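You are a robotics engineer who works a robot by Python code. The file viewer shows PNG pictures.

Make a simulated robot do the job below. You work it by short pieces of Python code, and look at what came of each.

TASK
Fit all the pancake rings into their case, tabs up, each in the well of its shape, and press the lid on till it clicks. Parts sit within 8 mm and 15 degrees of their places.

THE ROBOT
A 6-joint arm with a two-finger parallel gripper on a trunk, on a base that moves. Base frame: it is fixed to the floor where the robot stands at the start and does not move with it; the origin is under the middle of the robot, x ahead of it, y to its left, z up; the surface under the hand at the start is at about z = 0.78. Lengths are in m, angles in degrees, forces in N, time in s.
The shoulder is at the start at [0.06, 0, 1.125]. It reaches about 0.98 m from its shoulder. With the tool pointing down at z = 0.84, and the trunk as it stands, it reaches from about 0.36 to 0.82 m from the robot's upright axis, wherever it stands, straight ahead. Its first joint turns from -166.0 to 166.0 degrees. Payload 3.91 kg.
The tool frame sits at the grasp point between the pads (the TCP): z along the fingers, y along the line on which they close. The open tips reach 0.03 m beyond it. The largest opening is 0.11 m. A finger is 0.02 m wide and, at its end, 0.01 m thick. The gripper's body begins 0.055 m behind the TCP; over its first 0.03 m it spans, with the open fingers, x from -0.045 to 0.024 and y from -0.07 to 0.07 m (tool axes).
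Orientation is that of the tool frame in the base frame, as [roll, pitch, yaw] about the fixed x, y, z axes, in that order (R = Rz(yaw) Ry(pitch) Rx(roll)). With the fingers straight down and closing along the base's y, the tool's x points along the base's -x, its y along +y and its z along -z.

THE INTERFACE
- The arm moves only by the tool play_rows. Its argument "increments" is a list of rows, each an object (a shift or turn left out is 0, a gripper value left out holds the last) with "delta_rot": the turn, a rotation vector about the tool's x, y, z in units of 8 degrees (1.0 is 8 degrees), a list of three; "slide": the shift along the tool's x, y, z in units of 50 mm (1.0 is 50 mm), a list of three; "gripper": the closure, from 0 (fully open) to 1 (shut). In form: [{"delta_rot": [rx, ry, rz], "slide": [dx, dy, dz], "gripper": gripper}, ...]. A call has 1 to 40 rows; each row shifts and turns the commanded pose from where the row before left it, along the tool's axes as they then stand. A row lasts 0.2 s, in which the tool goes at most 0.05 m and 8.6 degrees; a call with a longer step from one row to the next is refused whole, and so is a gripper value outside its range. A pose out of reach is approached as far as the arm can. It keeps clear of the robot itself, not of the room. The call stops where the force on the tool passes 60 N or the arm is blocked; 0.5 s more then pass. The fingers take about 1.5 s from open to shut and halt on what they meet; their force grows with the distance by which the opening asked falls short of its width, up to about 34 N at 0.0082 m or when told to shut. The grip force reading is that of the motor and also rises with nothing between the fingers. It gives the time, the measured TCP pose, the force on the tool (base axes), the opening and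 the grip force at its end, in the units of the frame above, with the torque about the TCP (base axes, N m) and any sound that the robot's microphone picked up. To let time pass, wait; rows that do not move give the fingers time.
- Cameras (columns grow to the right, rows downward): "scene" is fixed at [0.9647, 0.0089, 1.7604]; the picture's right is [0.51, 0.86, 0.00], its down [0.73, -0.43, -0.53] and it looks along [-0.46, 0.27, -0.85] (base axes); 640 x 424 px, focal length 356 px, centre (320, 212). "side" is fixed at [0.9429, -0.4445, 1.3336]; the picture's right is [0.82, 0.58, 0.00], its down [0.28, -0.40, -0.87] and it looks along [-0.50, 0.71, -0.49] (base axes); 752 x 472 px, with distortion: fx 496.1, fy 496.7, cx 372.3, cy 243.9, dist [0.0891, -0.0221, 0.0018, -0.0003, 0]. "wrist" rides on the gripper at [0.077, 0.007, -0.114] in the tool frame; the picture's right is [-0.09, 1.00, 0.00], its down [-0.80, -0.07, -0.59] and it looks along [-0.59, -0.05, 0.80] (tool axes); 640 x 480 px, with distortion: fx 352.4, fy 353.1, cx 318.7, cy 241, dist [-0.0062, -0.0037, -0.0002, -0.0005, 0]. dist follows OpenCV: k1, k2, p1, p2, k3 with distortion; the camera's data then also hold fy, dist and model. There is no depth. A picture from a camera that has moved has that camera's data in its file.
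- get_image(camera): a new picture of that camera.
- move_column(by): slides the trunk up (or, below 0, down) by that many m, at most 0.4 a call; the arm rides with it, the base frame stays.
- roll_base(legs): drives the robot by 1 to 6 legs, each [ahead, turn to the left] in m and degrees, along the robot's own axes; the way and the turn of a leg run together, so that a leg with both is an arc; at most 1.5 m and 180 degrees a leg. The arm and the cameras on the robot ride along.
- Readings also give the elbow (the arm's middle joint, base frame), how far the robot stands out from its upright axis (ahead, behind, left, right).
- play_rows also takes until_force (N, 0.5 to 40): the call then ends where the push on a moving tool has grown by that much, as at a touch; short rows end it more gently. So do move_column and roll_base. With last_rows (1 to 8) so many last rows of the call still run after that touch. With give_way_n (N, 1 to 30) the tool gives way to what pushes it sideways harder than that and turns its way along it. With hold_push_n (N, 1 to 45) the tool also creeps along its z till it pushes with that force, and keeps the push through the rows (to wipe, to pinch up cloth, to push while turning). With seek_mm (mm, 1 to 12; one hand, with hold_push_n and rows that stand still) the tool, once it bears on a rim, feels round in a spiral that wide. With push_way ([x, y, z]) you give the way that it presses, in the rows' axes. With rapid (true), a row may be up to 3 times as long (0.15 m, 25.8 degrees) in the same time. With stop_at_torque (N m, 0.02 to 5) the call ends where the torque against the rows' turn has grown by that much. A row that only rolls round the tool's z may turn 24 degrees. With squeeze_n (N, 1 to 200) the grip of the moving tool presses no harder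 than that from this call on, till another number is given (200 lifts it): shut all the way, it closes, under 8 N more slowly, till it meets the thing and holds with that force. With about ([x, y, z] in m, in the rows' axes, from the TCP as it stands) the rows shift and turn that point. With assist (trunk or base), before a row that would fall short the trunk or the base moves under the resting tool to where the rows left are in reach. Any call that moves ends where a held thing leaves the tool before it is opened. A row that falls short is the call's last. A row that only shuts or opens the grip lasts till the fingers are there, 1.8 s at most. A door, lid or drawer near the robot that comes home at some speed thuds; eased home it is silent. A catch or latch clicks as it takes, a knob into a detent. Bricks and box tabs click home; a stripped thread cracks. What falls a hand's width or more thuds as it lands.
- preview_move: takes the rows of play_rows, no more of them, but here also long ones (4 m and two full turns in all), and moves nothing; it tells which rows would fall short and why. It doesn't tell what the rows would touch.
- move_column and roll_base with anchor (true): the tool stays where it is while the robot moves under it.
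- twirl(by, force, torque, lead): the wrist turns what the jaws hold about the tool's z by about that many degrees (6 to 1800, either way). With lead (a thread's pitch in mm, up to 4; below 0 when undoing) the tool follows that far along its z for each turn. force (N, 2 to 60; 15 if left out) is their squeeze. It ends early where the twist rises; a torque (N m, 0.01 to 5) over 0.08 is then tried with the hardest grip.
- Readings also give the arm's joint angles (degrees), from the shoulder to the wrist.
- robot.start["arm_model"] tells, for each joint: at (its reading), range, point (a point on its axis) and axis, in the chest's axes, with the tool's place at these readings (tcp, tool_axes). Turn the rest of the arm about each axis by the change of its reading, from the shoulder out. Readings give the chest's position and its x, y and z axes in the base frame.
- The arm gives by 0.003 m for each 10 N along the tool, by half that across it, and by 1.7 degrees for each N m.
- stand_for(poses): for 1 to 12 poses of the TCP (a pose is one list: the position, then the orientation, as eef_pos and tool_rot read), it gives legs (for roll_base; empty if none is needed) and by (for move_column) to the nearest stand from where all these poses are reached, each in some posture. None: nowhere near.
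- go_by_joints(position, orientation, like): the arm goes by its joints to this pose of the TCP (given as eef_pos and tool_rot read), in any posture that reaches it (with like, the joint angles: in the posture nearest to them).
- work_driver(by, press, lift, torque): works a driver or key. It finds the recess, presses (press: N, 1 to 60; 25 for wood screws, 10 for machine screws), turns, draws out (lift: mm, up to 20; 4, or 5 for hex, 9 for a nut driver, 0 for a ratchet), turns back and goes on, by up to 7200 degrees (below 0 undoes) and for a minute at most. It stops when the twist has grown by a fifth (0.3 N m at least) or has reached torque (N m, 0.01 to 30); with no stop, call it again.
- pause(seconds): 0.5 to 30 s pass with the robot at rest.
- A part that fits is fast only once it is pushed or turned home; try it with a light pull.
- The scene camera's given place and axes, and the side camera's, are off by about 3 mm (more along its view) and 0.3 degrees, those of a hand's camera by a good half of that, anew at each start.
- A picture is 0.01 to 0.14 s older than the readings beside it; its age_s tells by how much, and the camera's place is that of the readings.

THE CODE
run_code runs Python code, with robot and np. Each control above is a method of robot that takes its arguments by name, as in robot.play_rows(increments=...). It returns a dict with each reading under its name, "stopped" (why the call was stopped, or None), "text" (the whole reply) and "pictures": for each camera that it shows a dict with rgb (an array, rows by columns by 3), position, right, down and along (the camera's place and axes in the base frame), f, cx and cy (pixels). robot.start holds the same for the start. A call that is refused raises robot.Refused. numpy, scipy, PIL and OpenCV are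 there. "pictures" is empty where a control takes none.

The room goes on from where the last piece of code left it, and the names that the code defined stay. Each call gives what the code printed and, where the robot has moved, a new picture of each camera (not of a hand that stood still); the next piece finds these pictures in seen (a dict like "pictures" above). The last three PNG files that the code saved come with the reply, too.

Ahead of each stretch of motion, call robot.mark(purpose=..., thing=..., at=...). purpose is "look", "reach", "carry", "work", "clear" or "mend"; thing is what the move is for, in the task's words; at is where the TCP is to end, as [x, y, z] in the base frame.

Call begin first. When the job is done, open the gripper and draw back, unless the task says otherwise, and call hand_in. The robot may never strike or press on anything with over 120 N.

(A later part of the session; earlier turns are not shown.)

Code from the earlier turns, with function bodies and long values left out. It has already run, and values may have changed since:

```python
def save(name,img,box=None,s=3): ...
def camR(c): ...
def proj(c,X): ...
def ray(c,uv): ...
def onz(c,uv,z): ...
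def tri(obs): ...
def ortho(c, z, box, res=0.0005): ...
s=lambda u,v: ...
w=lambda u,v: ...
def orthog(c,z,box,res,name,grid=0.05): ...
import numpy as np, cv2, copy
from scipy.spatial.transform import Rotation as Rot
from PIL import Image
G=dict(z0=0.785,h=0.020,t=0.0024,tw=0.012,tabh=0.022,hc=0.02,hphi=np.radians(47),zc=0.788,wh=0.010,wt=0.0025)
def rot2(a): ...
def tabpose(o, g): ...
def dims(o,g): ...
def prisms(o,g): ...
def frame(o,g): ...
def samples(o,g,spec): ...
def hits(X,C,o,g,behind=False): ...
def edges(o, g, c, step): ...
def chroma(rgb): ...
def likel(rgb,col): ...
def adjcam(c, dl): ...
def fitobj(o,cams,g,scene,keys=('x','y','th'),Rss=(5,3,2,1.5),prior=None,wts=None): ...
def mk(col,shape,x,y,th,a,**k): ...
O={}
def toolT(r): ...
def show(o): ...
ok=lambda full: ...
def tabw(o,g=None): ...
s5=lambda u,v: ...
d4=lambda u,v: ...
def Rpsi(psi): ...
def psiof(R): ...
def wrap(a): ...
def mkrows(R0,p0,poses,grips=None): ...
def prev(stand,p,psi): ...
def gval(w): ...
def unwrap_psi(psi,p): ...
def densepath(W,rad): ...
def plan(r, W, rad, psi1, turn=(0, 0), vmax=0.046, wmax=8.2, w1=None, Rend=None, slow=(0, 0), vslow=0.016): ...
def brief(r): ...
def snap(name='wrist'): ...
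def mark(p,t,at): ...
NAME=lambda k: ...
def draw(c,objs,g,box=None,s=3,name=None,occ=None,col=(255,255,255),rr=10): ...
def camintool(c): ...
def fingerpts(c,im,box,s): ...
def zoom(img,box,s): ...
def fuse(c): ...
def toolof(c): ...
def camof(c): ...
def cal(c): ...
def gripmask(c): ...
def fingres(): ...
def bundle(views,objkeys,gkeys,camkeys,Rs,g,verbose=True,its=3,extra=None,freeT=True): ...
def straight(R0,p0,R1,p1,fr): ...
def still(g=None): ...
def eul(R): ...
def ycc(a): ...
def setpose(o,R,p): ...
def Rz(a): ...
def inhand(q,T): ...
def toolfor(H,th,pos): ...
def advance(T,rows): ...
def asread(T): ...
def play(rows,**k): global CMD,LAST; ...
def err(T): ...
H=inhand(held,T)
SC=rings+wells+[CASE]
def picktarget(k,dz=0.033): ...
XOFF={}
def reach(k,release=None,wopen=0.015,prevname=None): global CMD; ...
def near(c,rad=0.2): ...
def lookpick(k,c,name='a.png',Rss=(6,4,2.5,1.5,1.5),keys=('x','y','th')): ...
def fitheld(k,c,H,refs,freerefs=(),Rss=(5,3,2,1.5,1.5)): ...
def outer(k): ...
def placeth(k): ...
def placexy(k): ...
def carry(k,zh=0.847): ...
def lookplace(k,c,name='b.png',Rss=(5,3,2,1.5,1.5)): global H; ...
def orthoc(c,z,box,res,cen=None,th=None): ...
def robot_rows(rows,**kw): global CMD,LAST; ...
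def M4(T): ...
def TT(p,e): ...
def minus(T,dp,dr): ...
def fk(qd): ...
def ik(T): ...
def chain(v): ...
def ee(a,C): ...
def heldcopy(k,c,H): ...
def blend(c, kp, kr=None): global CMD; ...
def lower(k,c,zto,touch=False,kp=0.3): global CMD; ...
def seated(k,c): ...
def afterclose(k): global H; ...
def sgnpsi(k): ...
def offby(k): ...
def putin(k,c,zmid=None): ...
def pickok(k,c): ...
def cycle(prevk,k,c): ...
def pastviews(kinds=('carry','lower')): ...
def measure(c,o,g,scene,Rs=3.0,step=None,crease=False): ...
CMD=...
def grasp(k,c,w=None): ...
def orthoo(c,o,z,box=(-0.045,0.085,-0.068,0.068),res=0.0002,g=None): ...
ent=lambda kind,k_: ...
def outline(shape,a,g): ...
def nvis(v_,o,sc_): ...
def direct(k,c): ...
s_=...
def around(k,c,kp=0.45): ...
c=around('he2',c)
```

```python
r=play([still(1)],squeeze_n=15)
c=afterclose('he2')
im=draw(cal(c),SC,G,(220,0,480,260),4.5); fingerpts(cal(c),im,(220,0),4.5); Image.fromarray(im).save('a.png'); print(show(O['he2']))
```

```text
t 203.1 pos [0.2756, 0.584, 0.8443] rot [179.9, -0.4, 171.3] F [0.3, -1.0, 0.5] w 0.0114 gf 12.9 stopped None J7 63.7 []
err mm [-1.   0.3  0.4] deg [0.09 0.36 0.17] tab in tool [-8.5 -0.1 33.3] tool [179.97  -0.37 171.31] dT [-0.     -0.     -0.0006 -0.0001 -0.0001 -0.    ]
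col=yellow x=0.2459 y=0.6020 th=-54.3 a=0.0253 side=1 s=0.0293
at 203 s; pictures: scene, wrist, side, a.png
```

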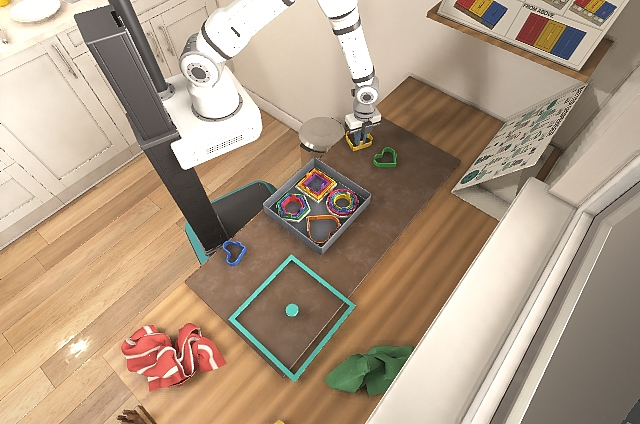

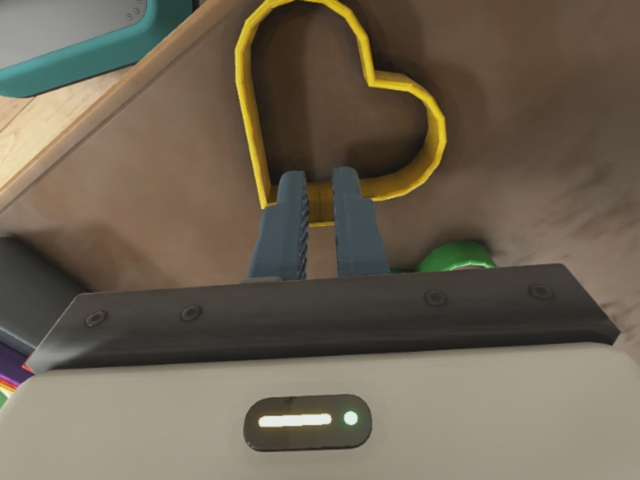

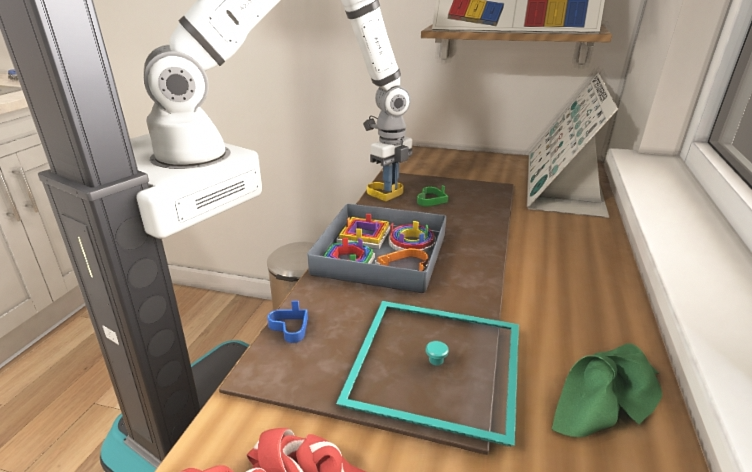

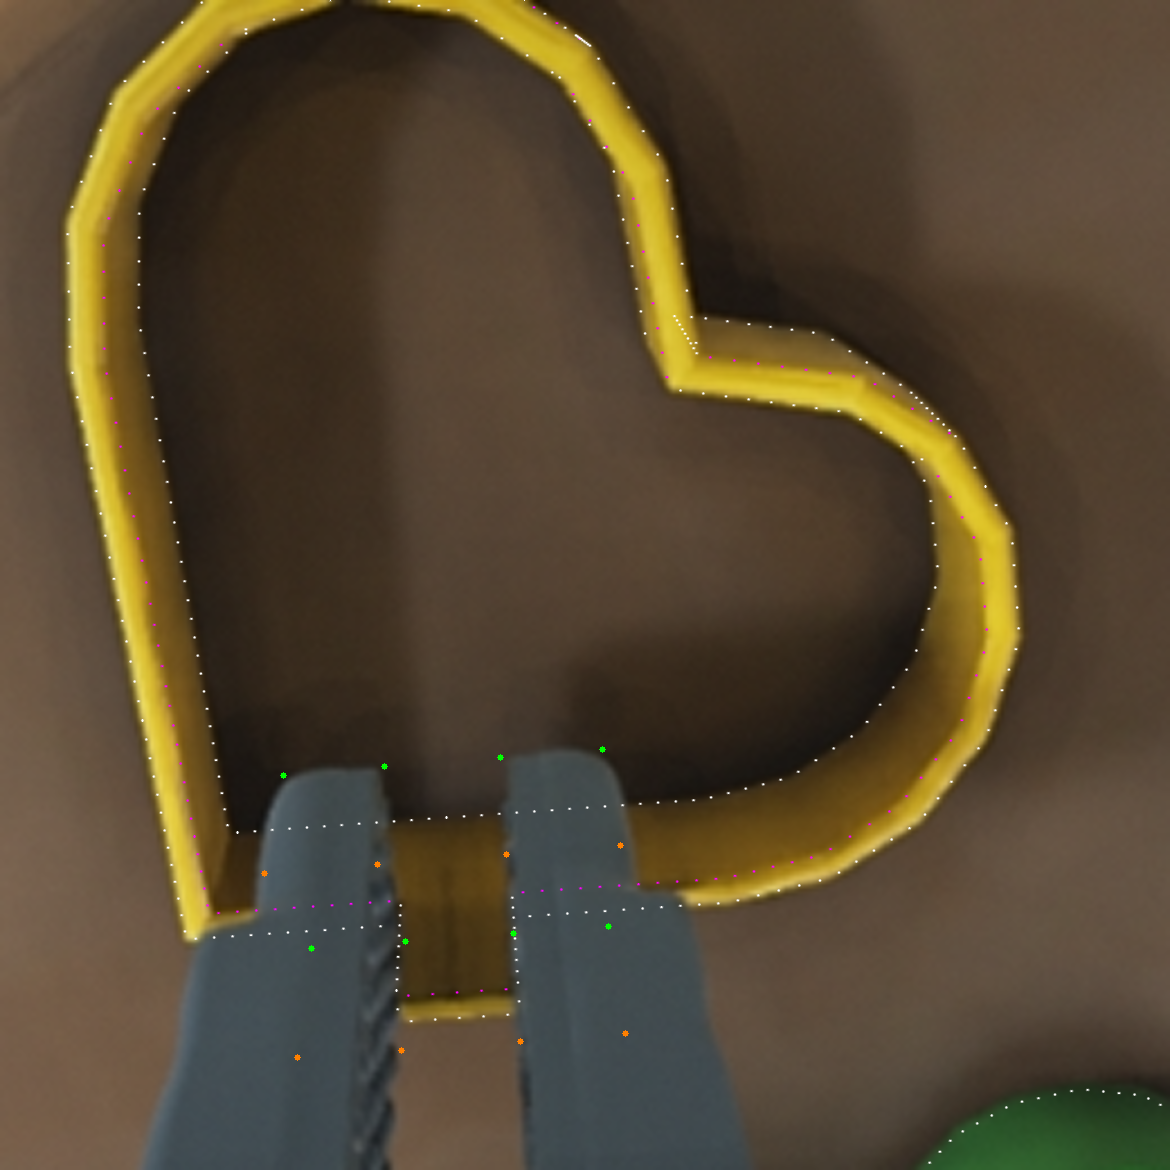

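```python
k='he2'
Rt,pt=toolfor(H,placeth(k),[*placexy(k),G['zc']]); mark('carry',NAME(k),pt)
play(mkrows(*CMD,[(CMD[0],CMD[1]+[0,0,z]) for z in (0.003,0.009,0.012)]))
c=snap(); cal(c); H1=H; H=fitheld(k,c,H,[],Rss=(6,3,2,1.5))
print('slip',np.round((H[1]-H1[1])*1e3,1),np.round(np.degrees(Rot.from_matrix(H[0]@H1[0].T).as_rotvec()),1),show(O[k]))
draw(cal(c),SC,G,(220,0,480,260),4,'a.png');
```

```text
t 204.0 pos [0.2777, 0.5821, 0.8557] rot [179.9, -0.4, 171.3] F [0.2, -0.6, -1.2] w 0.0113 gf 12.8 stopped None J7 63.8 []
slip [ 0.   0.  -0.1] [-0.   0.1 -0. ] col=yellow x=0.2463 y=0.6009 th=-54.3 a=0.0253 side=1 s=0.0293 rx=0.0 ry=0.0 z=0.8042
at 204 s; pictures: scene, wrist, side, a.png
```

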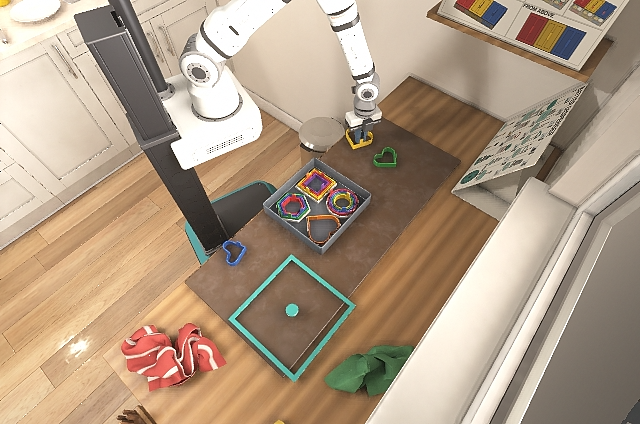

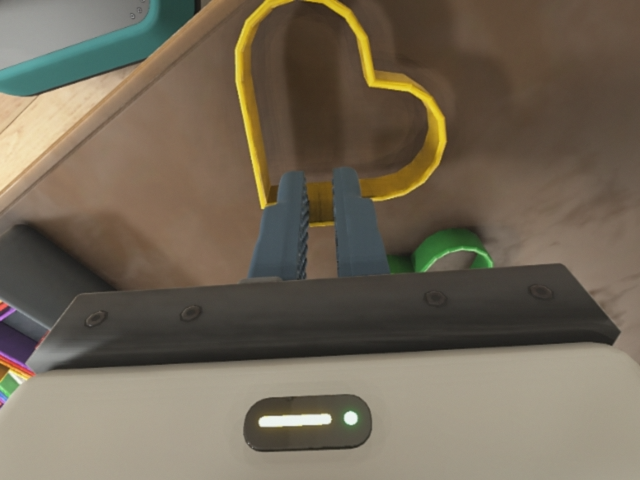

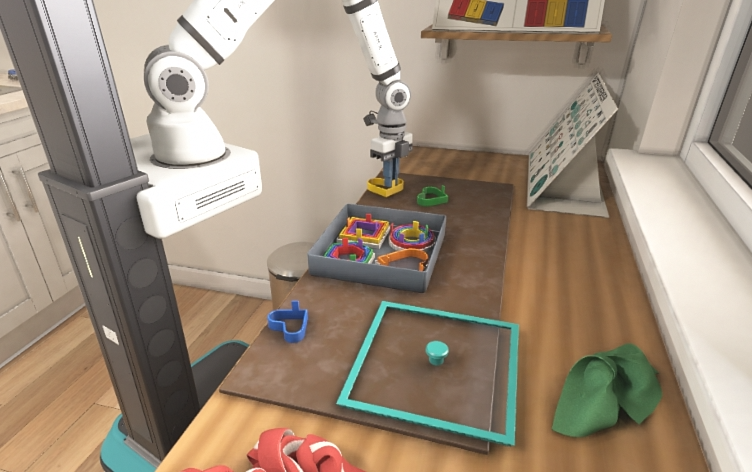

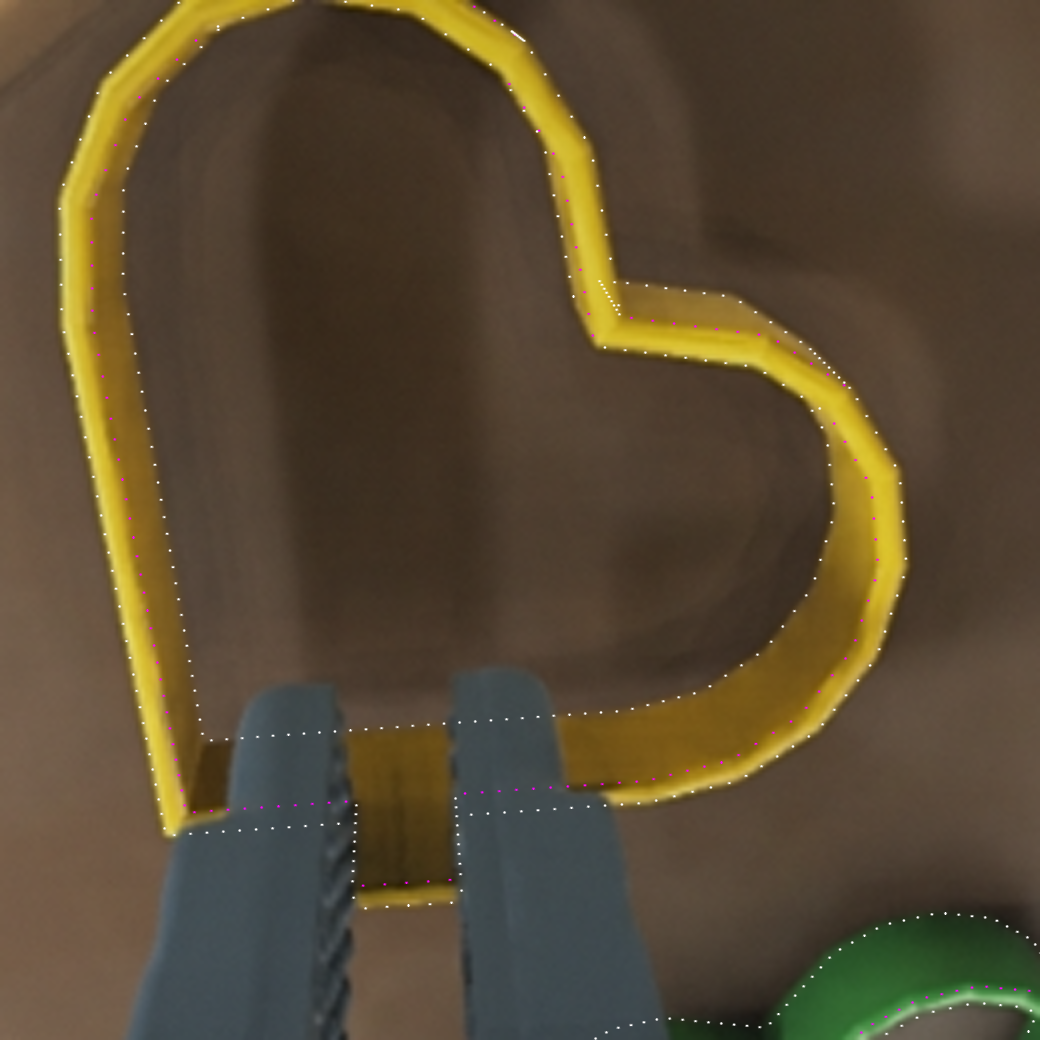

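```python
c=carry(k); lookplace(k,c,'b.png',free=True); assert offby(k)<0.005
r,c=lower(k,c,G['zc']+G['h']+0.004,kp=0.35); lookplace(k,c,'a.png',Rss=(4,2.5,1.5,1.5)); direct(k,c)
```

```text
t 207.9 pos [0.4889, 0.2679, 0.8982] rot [-179.9, -0.3, 64.9] F [-0.6, -0.5, 0.5] w 0.0113 gf 12.9 stopped None J7 123.7 []
err mm [-0.6 -0.9 -0.9] deg [ 0.07  0.16 -0.21]
ref n (250, 264, np.float64(0.19)) moved [-0.1 -0.1  0.1] | held n 326 349 0.18 slip [-0.   0.1  0.2] [ 0.2 -0.  -0.2]
he2 col=yellow x=0.5140 y=0.2919 th=-160.4 a=0.0253 side=1 s=0.0293 rx=-0.2 ry=-0.3 z=0.8467
ring-ref mm [-0.4 -1.4] ref-well [ 0.3 -0.7] dth -0.05 dT [ 0.0001 -0.0006  0.0009 -0.0008 -0.0002  0.0014] err mm [-0.4 -1.5 -0. ] deg [ 0.03  0.15 -0.14]
shift [ -0.1   0.6 -27.9]
t 209.7 pos [0.4877, 0.2694, 0.8716] rot [-180.0, -0.3, 65.0] F [0.3, 0.0, -0.7] w 0.0113 rows 7 stopped 
ref n (161, 184, np.float64(0.43)) moved [0. 0. 0.] | held n 329 333 0.2 slip [-0.1  0.1  0.1] [ 0.2 -0.   0.1]
he2 col=yellow x=0.5142 y=0.2937 th=-160.5 a=0.0253 side=1 s=0.0293 rx=-0.3 ry=-0.4 z=0.8203
ring-ref mm [-0.2  0.4] ref-well [ 0.3 -0.7] dth -0.11 dT [ 0.0003 -0.0001  0.0005 -0.0009 -0.0004  0.0012] err mm [-0.   0.2  1.6] deg [0.1  0.14 0.02]
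direct {'n': 171, 'nall': 199, 'rms': 0.42} ring-ref [-0.3  0.5]
at 210 s; pictures: scene, wrist, side, b.png, a.png
```

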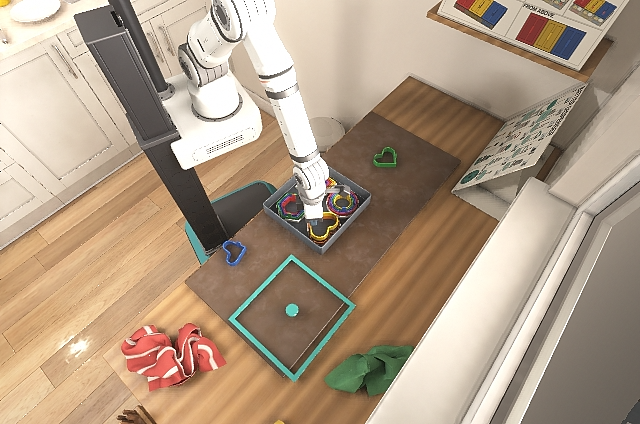

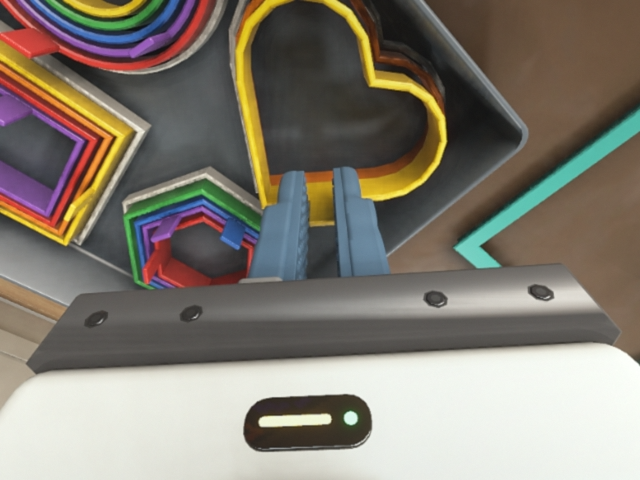

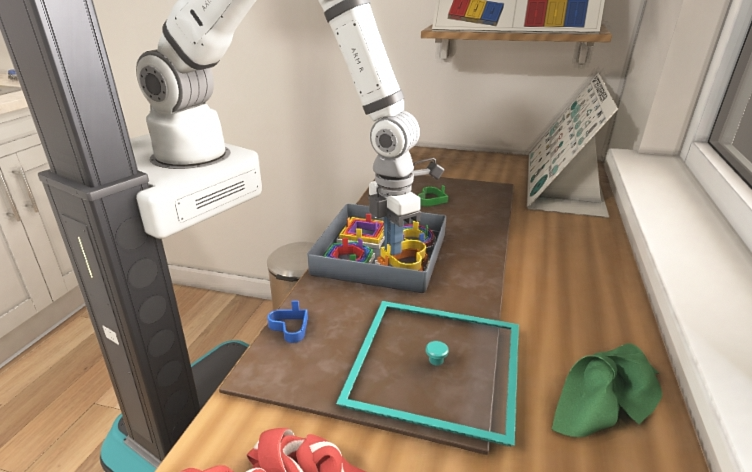

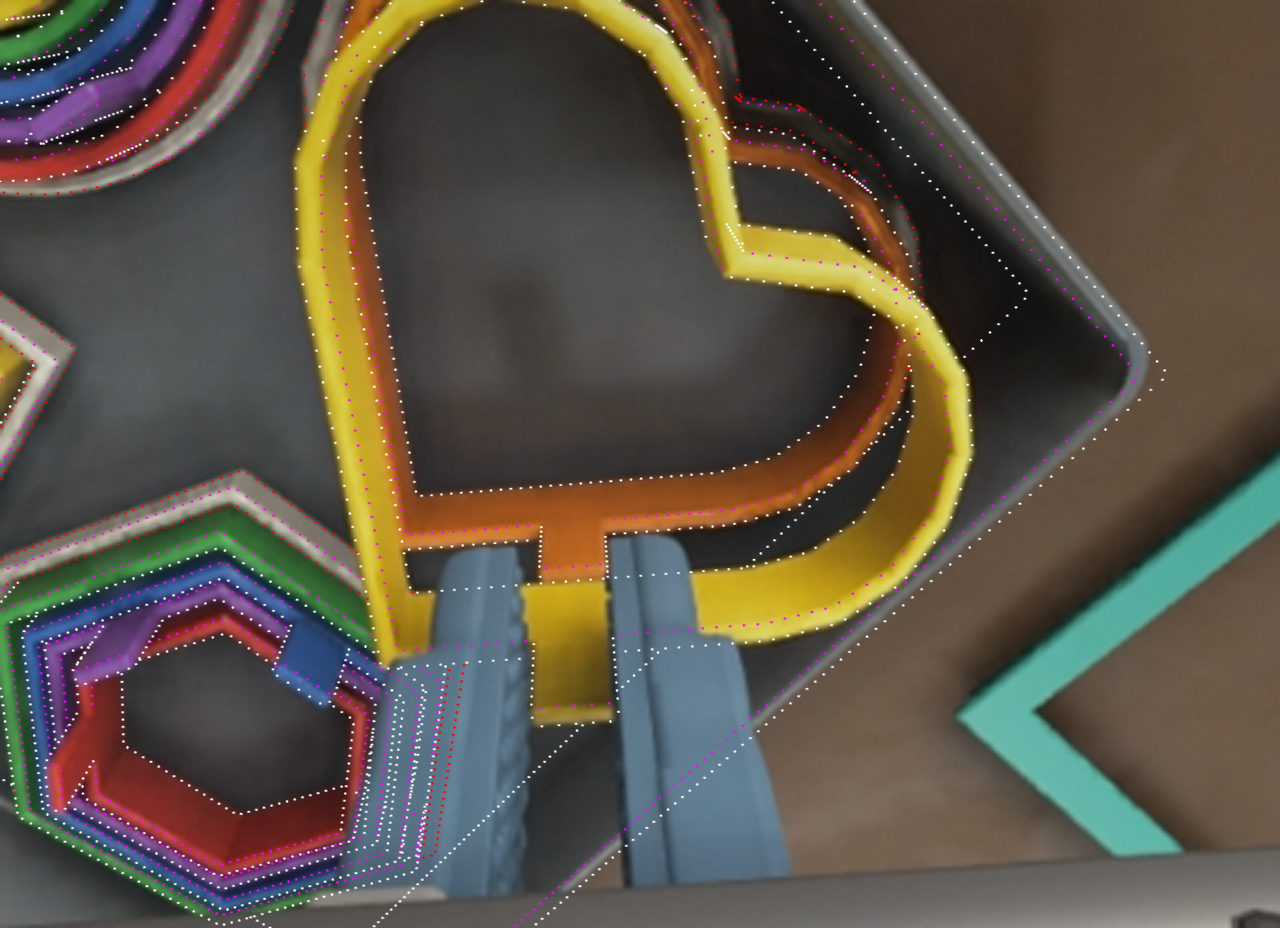

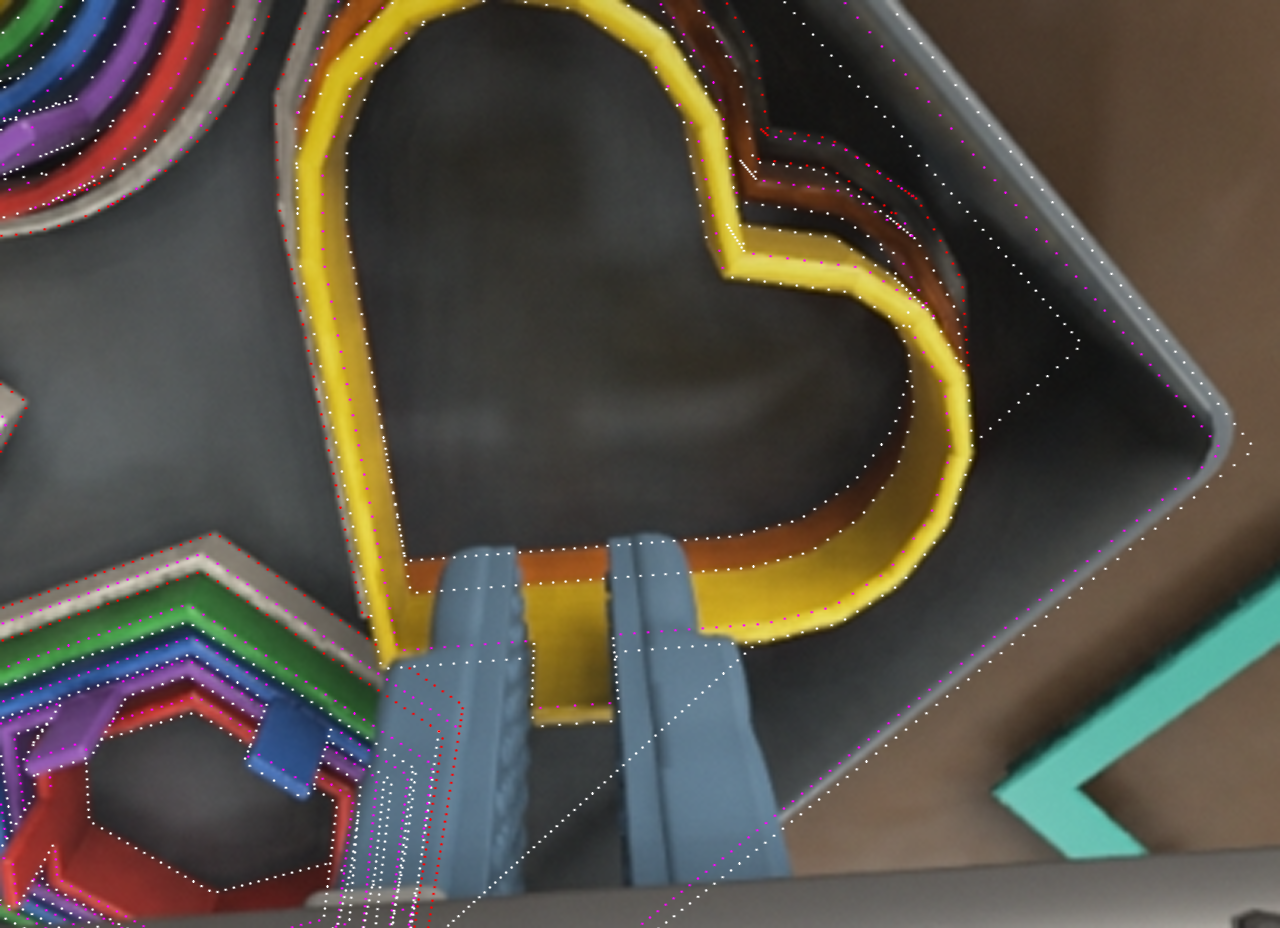

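```python
r,c=lower(k,c,G['zc'],touch=True,kp=0.45); lookplace(k,c,Rss=(3,2,1.5))
```

```text
shift [  0.1  -0.1 -23.4]
t 211.9 pos [0.4896, 0.2716, 0.8486] rot [-180.0, -0.3, 65.0] F [0.4, -0.7, 0.2] w 0.0113 rows 8 stopped stopped in row 8: the force on the tool 
ref n (186, 199, np.float64(0.79)) moved [0. 0. 0.] | held n 285 311 0.24 slip [-0.1 -0.   0. ] [ 0.1 -0.1  0.1]
he2 col=yellow x=0.5145 y=0.2945 th=-160.5 a=0.0253 side=1 s=0.0293 rx=-0.2 ry=-0.5 z=0.7972
ring-ref mm [0.1 1.2] ref-well [ 0.3 -0.7] dth -0.14 dT [-0.0003 -0.0005  0.0005 -0.0012 -0.0008  0.002 ] err mm [0.4 1.2 0.5] deg [-0.01  0.11 -0.04]
at 212 s; pictures: scene, wrist, side, b.png
```

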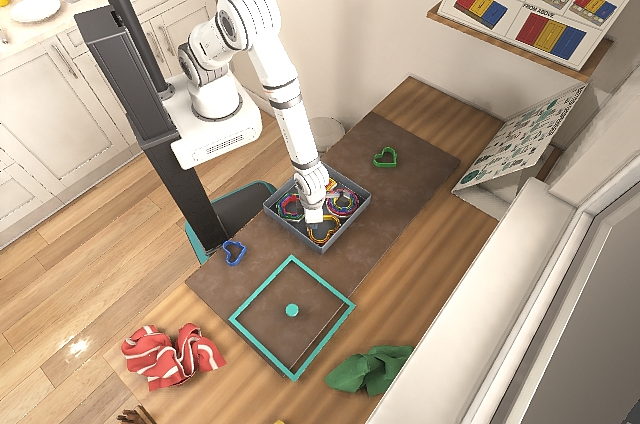

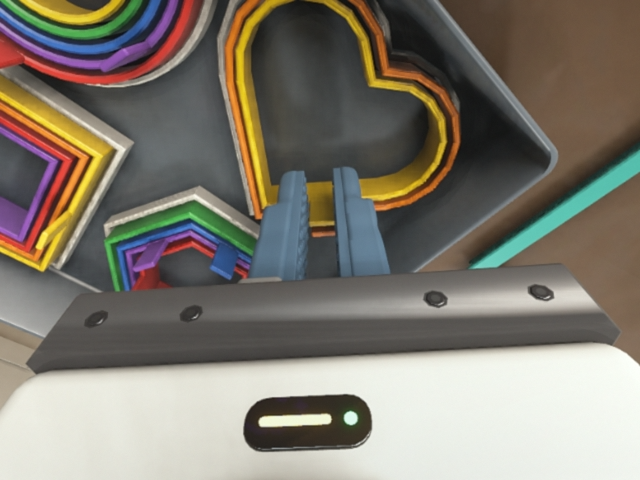

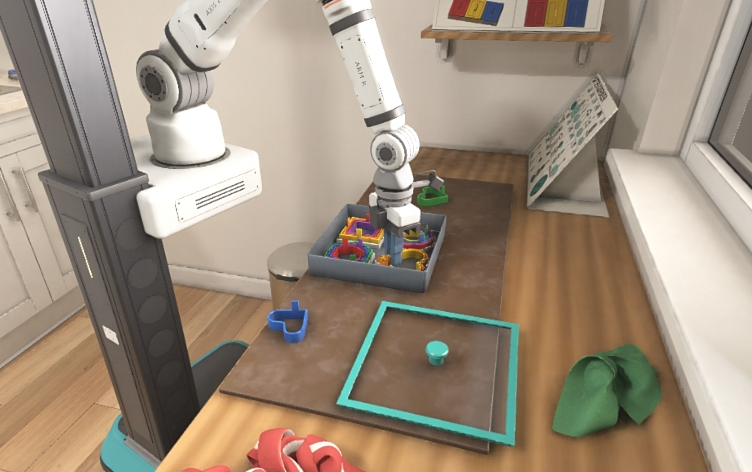

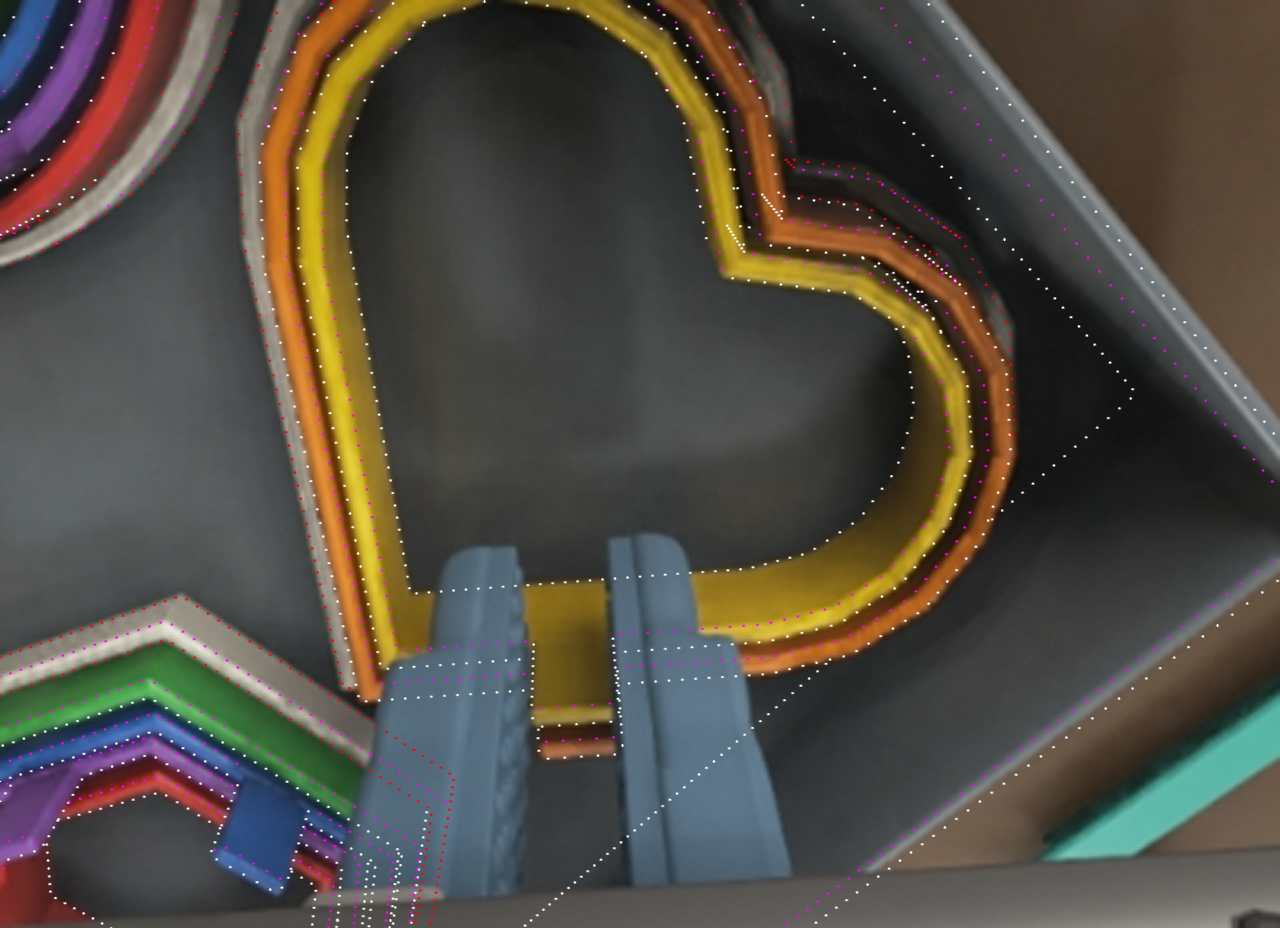

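```python
seated('he2',c)
c=reach('he3',release=0.018,wopen=0.022,prevname=NAME('he2')); lookpick('he3',c,'c.png',keys=('x','y','th','s'))
c=around('he3',c,0.35)
```

```text
t 212.4 pos [0.4896, 0.2716, 0.8483] rot [-180.0, -0.3, 65.0] F [-0.4, -0.3, 0.1] w 0.0184 gf 0.0 stopped None J7 123.9 []
t 218.0 pos [0.3946, 0.645, 0.8746] rot [-179.8, 0.2, -121.9] F [-0.4, -0.2, -0.6] w 0.0224 gf 0.0 stopped None J7 -7.9 []
err mm [ 1.1  1.  -0.5] deg [ 0.07 -0.33 -0.21]
fit n 429 / 439 med 0.14 neighbours 0
he3 col=green x=0.3671 y=0.6274 th=13.3 a=0.0204 side=1 s=0.0295 moved [0.3 0.5 0. ] dT [ 0.     -0.      0.0004 -0.      0.0001  0.    ]
tab in tool [-7.   0.7 66.5] yaw err 0.3 tool [-179.76    0.23 -121.92]
t 219.4 pos [0.394, 0.6453, 0.8416] rot [-179.9, 0.4, -122.1] F [0.4, -0.4, 0.2] w 0.0224 gf 0.0 stopped None J7 -7.8 []
fit n 377 / 386 med 0.18 neighbours 0
he3 col=green x=0.3665 y=0.6269 th=13.3 a=0.0204 side=1 s=0.0295 moved [-0.7 -0.5 -0. ] dT [ 0.     -0.     -0.0001 -0.      0.0001 -0.    ]
tab in tool [-6.1  0.5 32.9] yaw err 0.4 tool [-179.83    0.41 -122.05]
err mm [ 0.5  0.7 -0.1] deg [ 0.26 -0.36 -0.38]
at 219 s; pictures: scene, wrist, side, c.png, a.png
```

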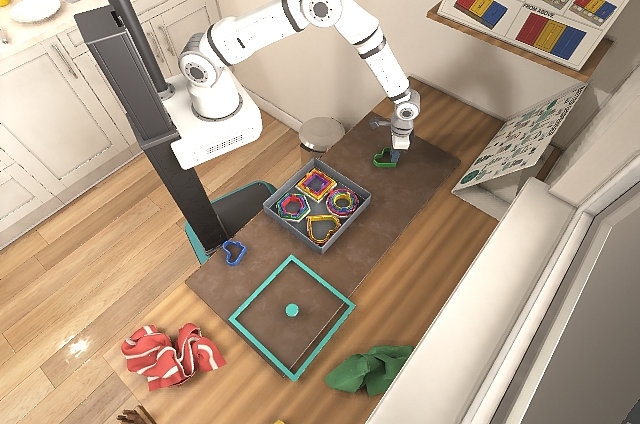

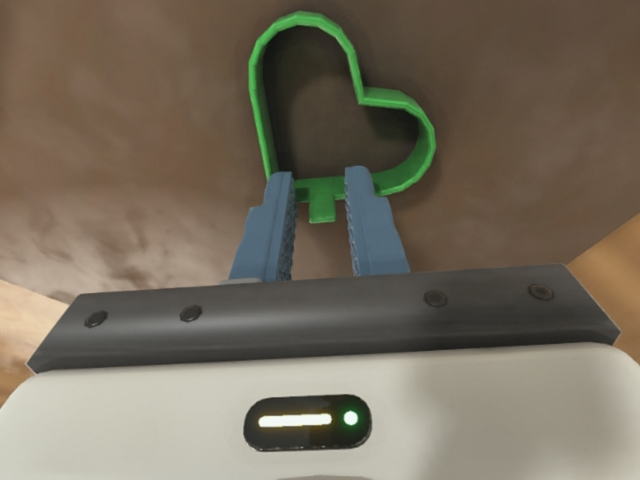

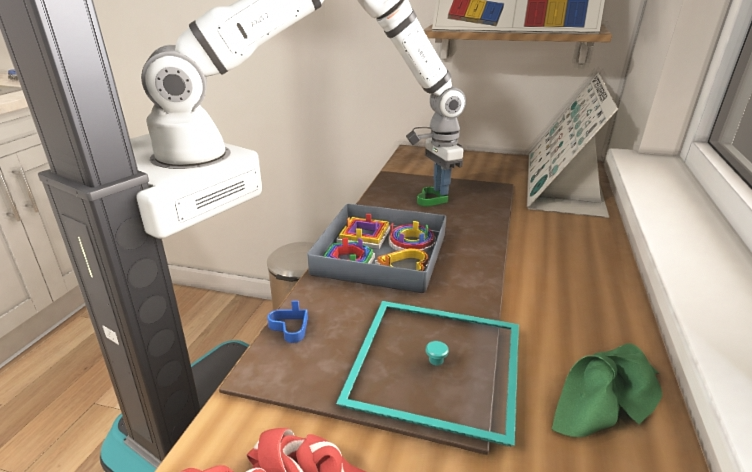

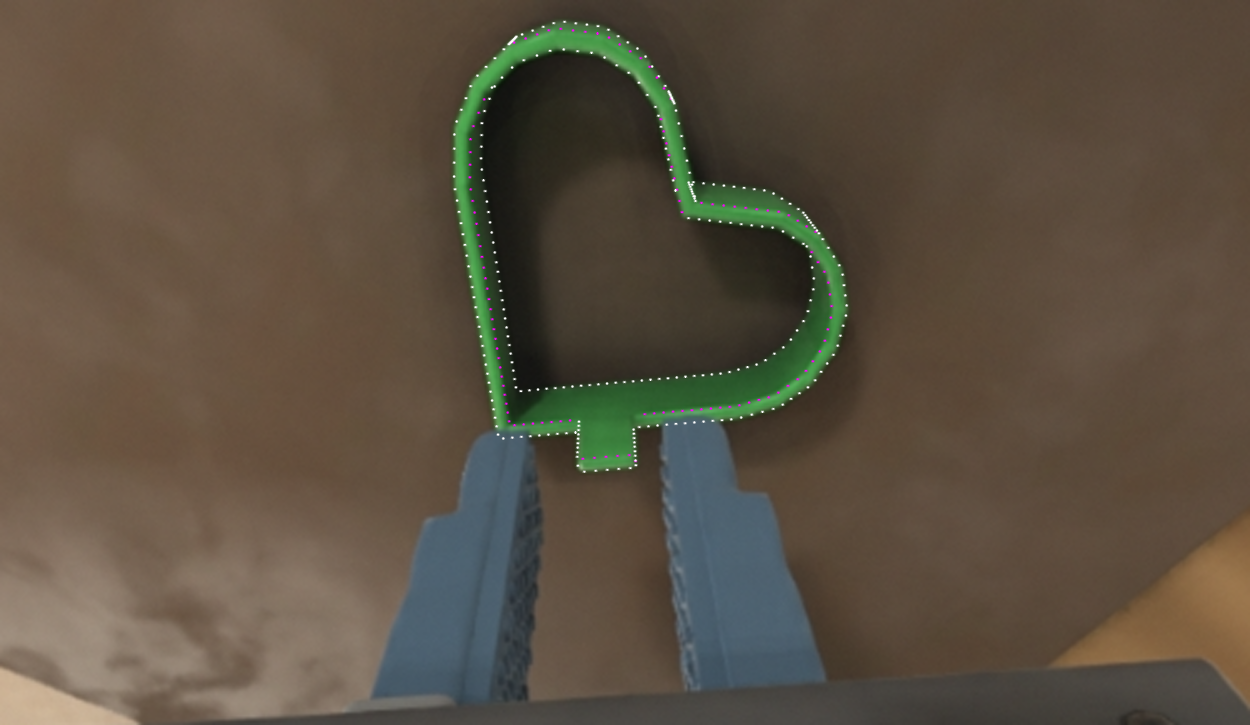

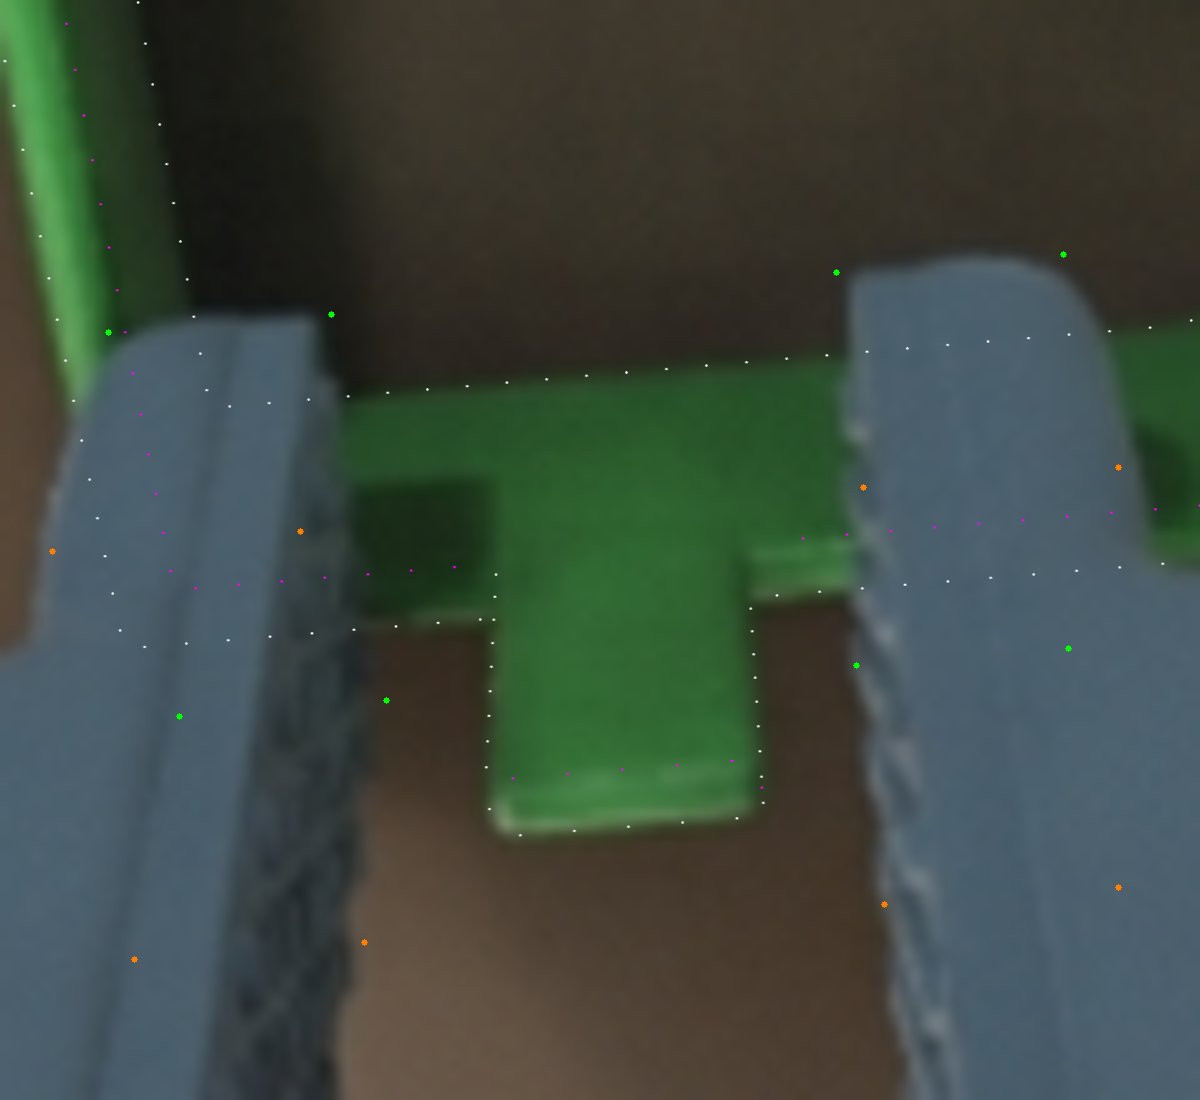

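```python
k='he3'
def nudge(k,dx):
    p=CMD[1]+CMD[0][:,0]*dx
    play(mkrows(*CMD,[(CMD[0],p),(CMD[0],p)]))
    c=snap(); cal(c); lookpick(k,c,None,Rss=(5,3,2,1.5)); print(err(toolof(c)))
    im=draw(cal(c),SC,G,(260,140,380,250),10); fingerpts(cal(c),im,(260,140),10); Image.fromarray(im).save('a.png'); return c
def tabx(k,c): R,p=toolof(c); return ((tabw(O[k])[0]-p)@R)[0]
c=nudge(k,0.0016)
if 0.0072<-tabx(k,c)<0.009:
    r=play([still(1)],squeeze_n=15); c=afterclose(k)
```

```text
t 219.8 pos [0.3918, 0.6431, 0.8411] rot [-179.9, 0.4, -122.1] F [0.7, 0.3, -0.2] w 0.0224 gf 0.0 stopped None J7 -7.8 []
fit n 374 / 380 med 0.17 neighbours 0
he3 col=green x=0.3659 y=0.6269 th=13.3 a=0.0204 side=1 s=0.0295 moved [-0.5 -0.  -0. ] dT [ 0.     -0.      0.     -0.      0.0001 -0.    ]
tab in tool [-8.1  0.4 32.6] yaw err 0.4 tool [-179.84    0.35 -122.08]
err mm [-0.3  0.5 -0.5] deg [ 0.21 -0.32 -0.41]
t 221.0 pos [0.3926, 0.6436, 0.8432] rot [-179.9, -0.2, -122.0] F [-0.4, -0.1, 1.0] w 0.0109 gf 14.6 stopped None J7 -7.6 []
err mm [ 0.2  0.5 -0.1] deg [-0.23 -0.07 -0.33] tab in tool [-7.8 -0.1 32.9] tool [-179.82   -0.16 -122.  ] dT [-0.     -0.      0.0001  0.0001 -0.      0.    ]
at 221 s; pictures: scene, wrist, side, a.png
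```

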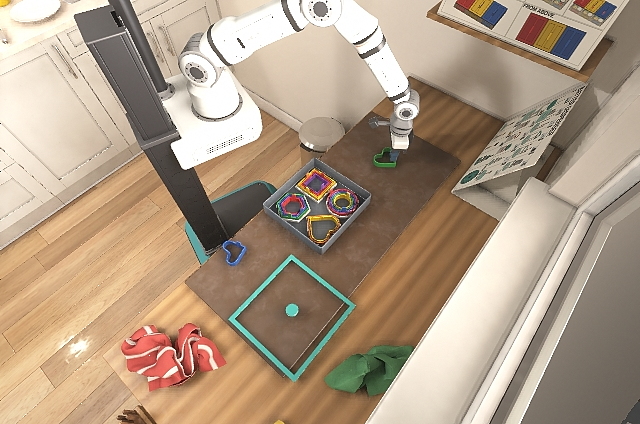

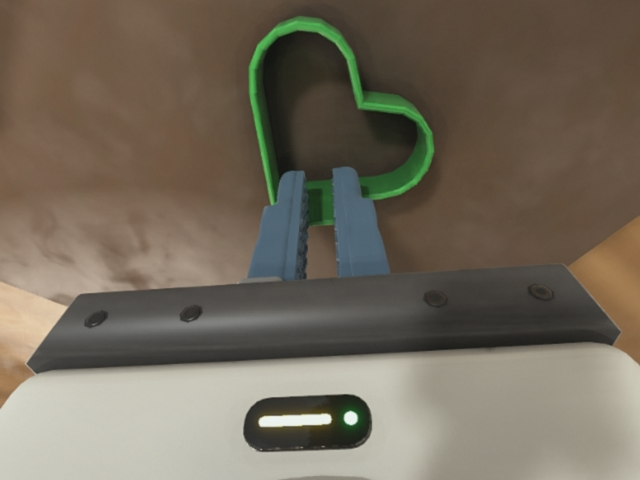

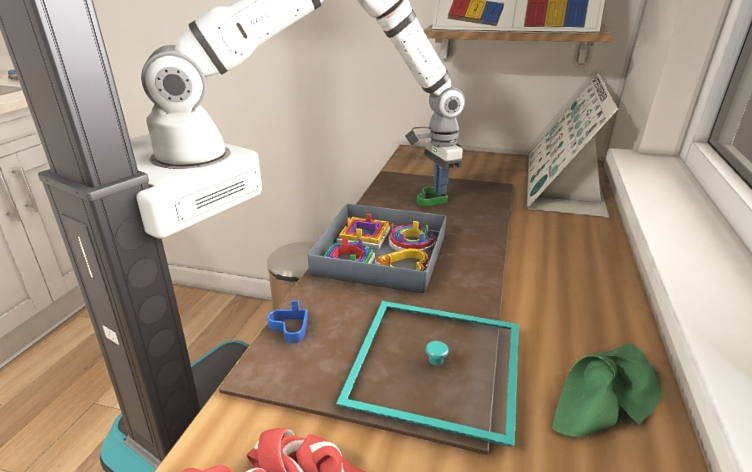

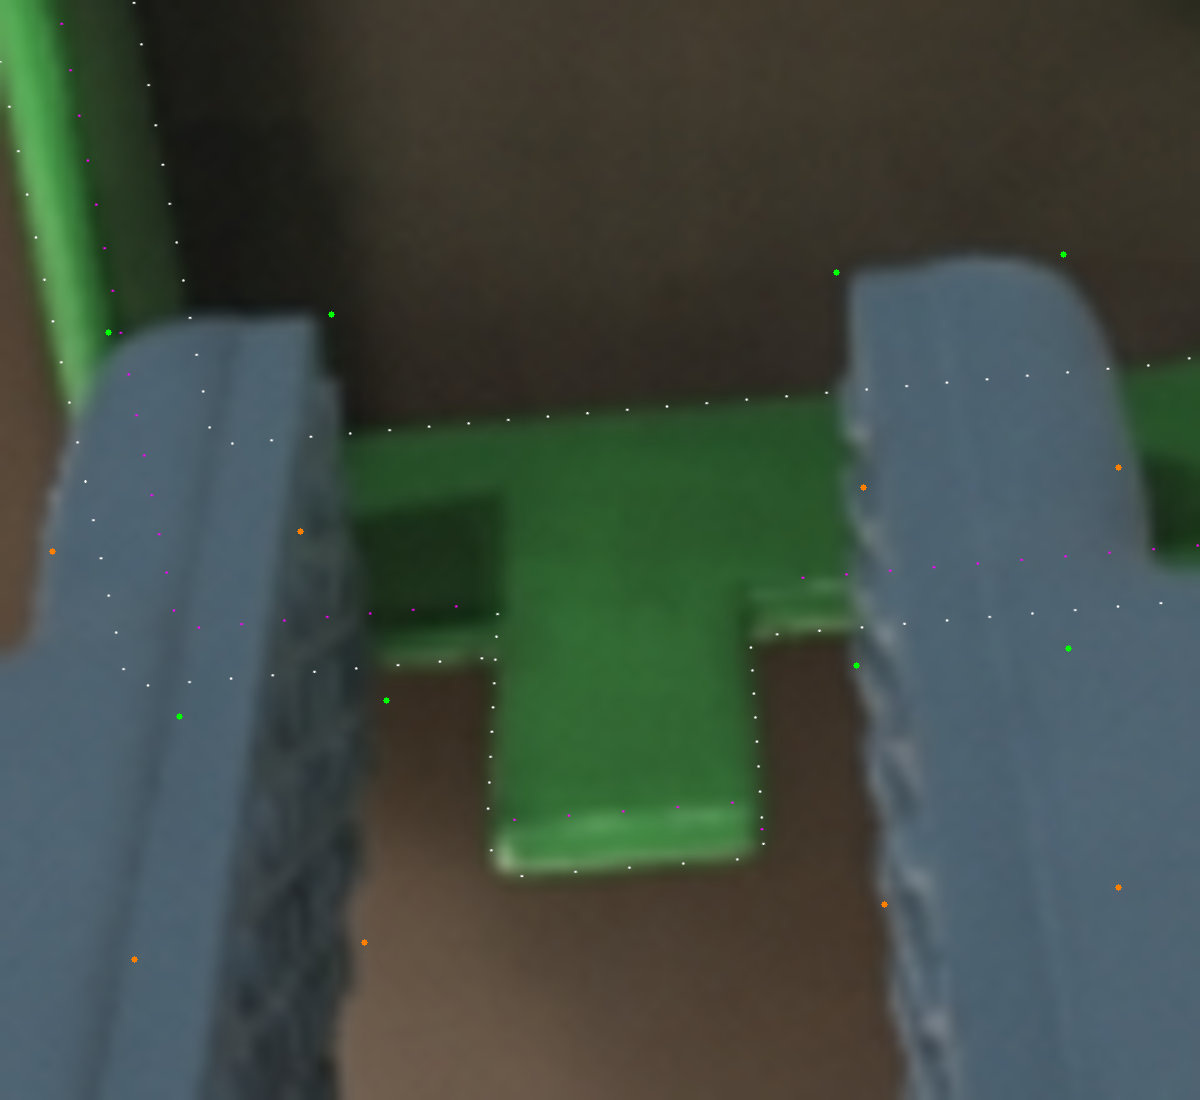

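```python
def putin(k,c,zmid=None):
    zmid=G['zc']+G['h']+0.004
    lookplace(k,c,None,free=True); assert offby(k)<0.005
    r,c=lower(k,c,zmid,kp=0.35); lookplace(k,c,'a.png',Rss=(4,2.5,1.5,1.5)); direct(k,c)
    if r['stopped'] or offby(k)>0.0025: print('HALT'); return c
    r,c=lower(k,c,G['zc'],touch=True,kp=0.55); lookplace(k,c,Rss=(3,2,1.5)); return c
c=carry(k); c=putin(k,c)
```

```text
t 226.6 pos [0.4897, 0.2735, 0.8971] rot [-179.6, -0.4, 64.4] F [-0.3, -0.1, -0.3] w 0.0109 gf 14.5 stopped None J7 124.5 []
err mm [-1.1 -0.2 -1.7] deg [ 0.33  0.19 -0.03]
ref n (301, 318, np.float64(0.42)) moved [-0.4 -0.2 -0.1] | held n 344 358 0.27 slip [0.1 0.  0. ] [0.3 0.1 0.1]
he3 col=green x=0.5131 y=0.2947 th=-160.7 a=0.0204 side=1 s=0.0295 rx=-0.6 ry=-0.1 z=0.8455
ring-ref mm [-1.1  0.4] ref-well [0.1 0.4] dth -0.03 dT [-0.0002  0.0002  0.0001 -0.0007 -0.0003  0.0004] err mm [-1.2 -0.  -1.5] deg [ 0.29  0.17 -0.  ]
shift [  0.1  -0.2 -27.6]
t 228.4 pos [0.4902, 0.2725, 0.8695] rot [-180.0, -0.3, 64.5] F [-0.4, -0.8, -0.4] w 0.0109 rows 7 stopped 
ref n (210, 265, np.float64(0.53)) moved [0. 0. 0.] | held n 352 358 0.17 slip [-0.1  0.   0.1] [0.1 0.  0. ]
he3 col=green x=0.5146 y=0.2940 th=-160.6 a=0.0204 side=1 s=0.0295 rx=-0.3 ry=0.1 z=0.8177
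ring-ref mm [ 0.4 -0.2] ref-well [0.1 0.4] dth 0.01 dT [ 0.0001  0.0006 -0.0002 -0.0008 -0.0002 -0.    ] err mm [ 0.3 -0.2 -1.1] deg [ 0.09 -0.16  0.01]
direct {'n': 198, 'nall': 264, 'rms': 0.78} ring-ref [ 0.2 -0.3]
shift [ -0.2   0.1 -22.1]
t 230.5 pos [0.4891, 0.2729, 0.8481] rot [-180.0, -0.3, 64.5] F [0.3, 0.7, 1.1] w 0.0109 rows 8 stopped stopped in row 8: the force on the tool 
ref n (226, 260, np.float64(0.31)) moved [0. 0. 0.] | held n 293 337 0.25 slip [-0.1 -0.1  0.2] [ 0.1  0.1 -0.1]
he3 col=green x=0.5135 y=0.2945 th=-160.5 a=0.0204 side=1 s=0.0295 rx=-0.4 ry=0.1 z=0.7965
ring-ref mm [-0.7  0.3] ref-well [0.1 0.4] dth 0.1 dT [ 0.0008 -0.0003  0.0002 -0.0015 -0.0007  0.0006] err mm [-0.6  0.4  0.2] deg [ 0.04 -0.1   0.03]
at 230 s; pictures: scene, wrist, side, a.png, b.png
```

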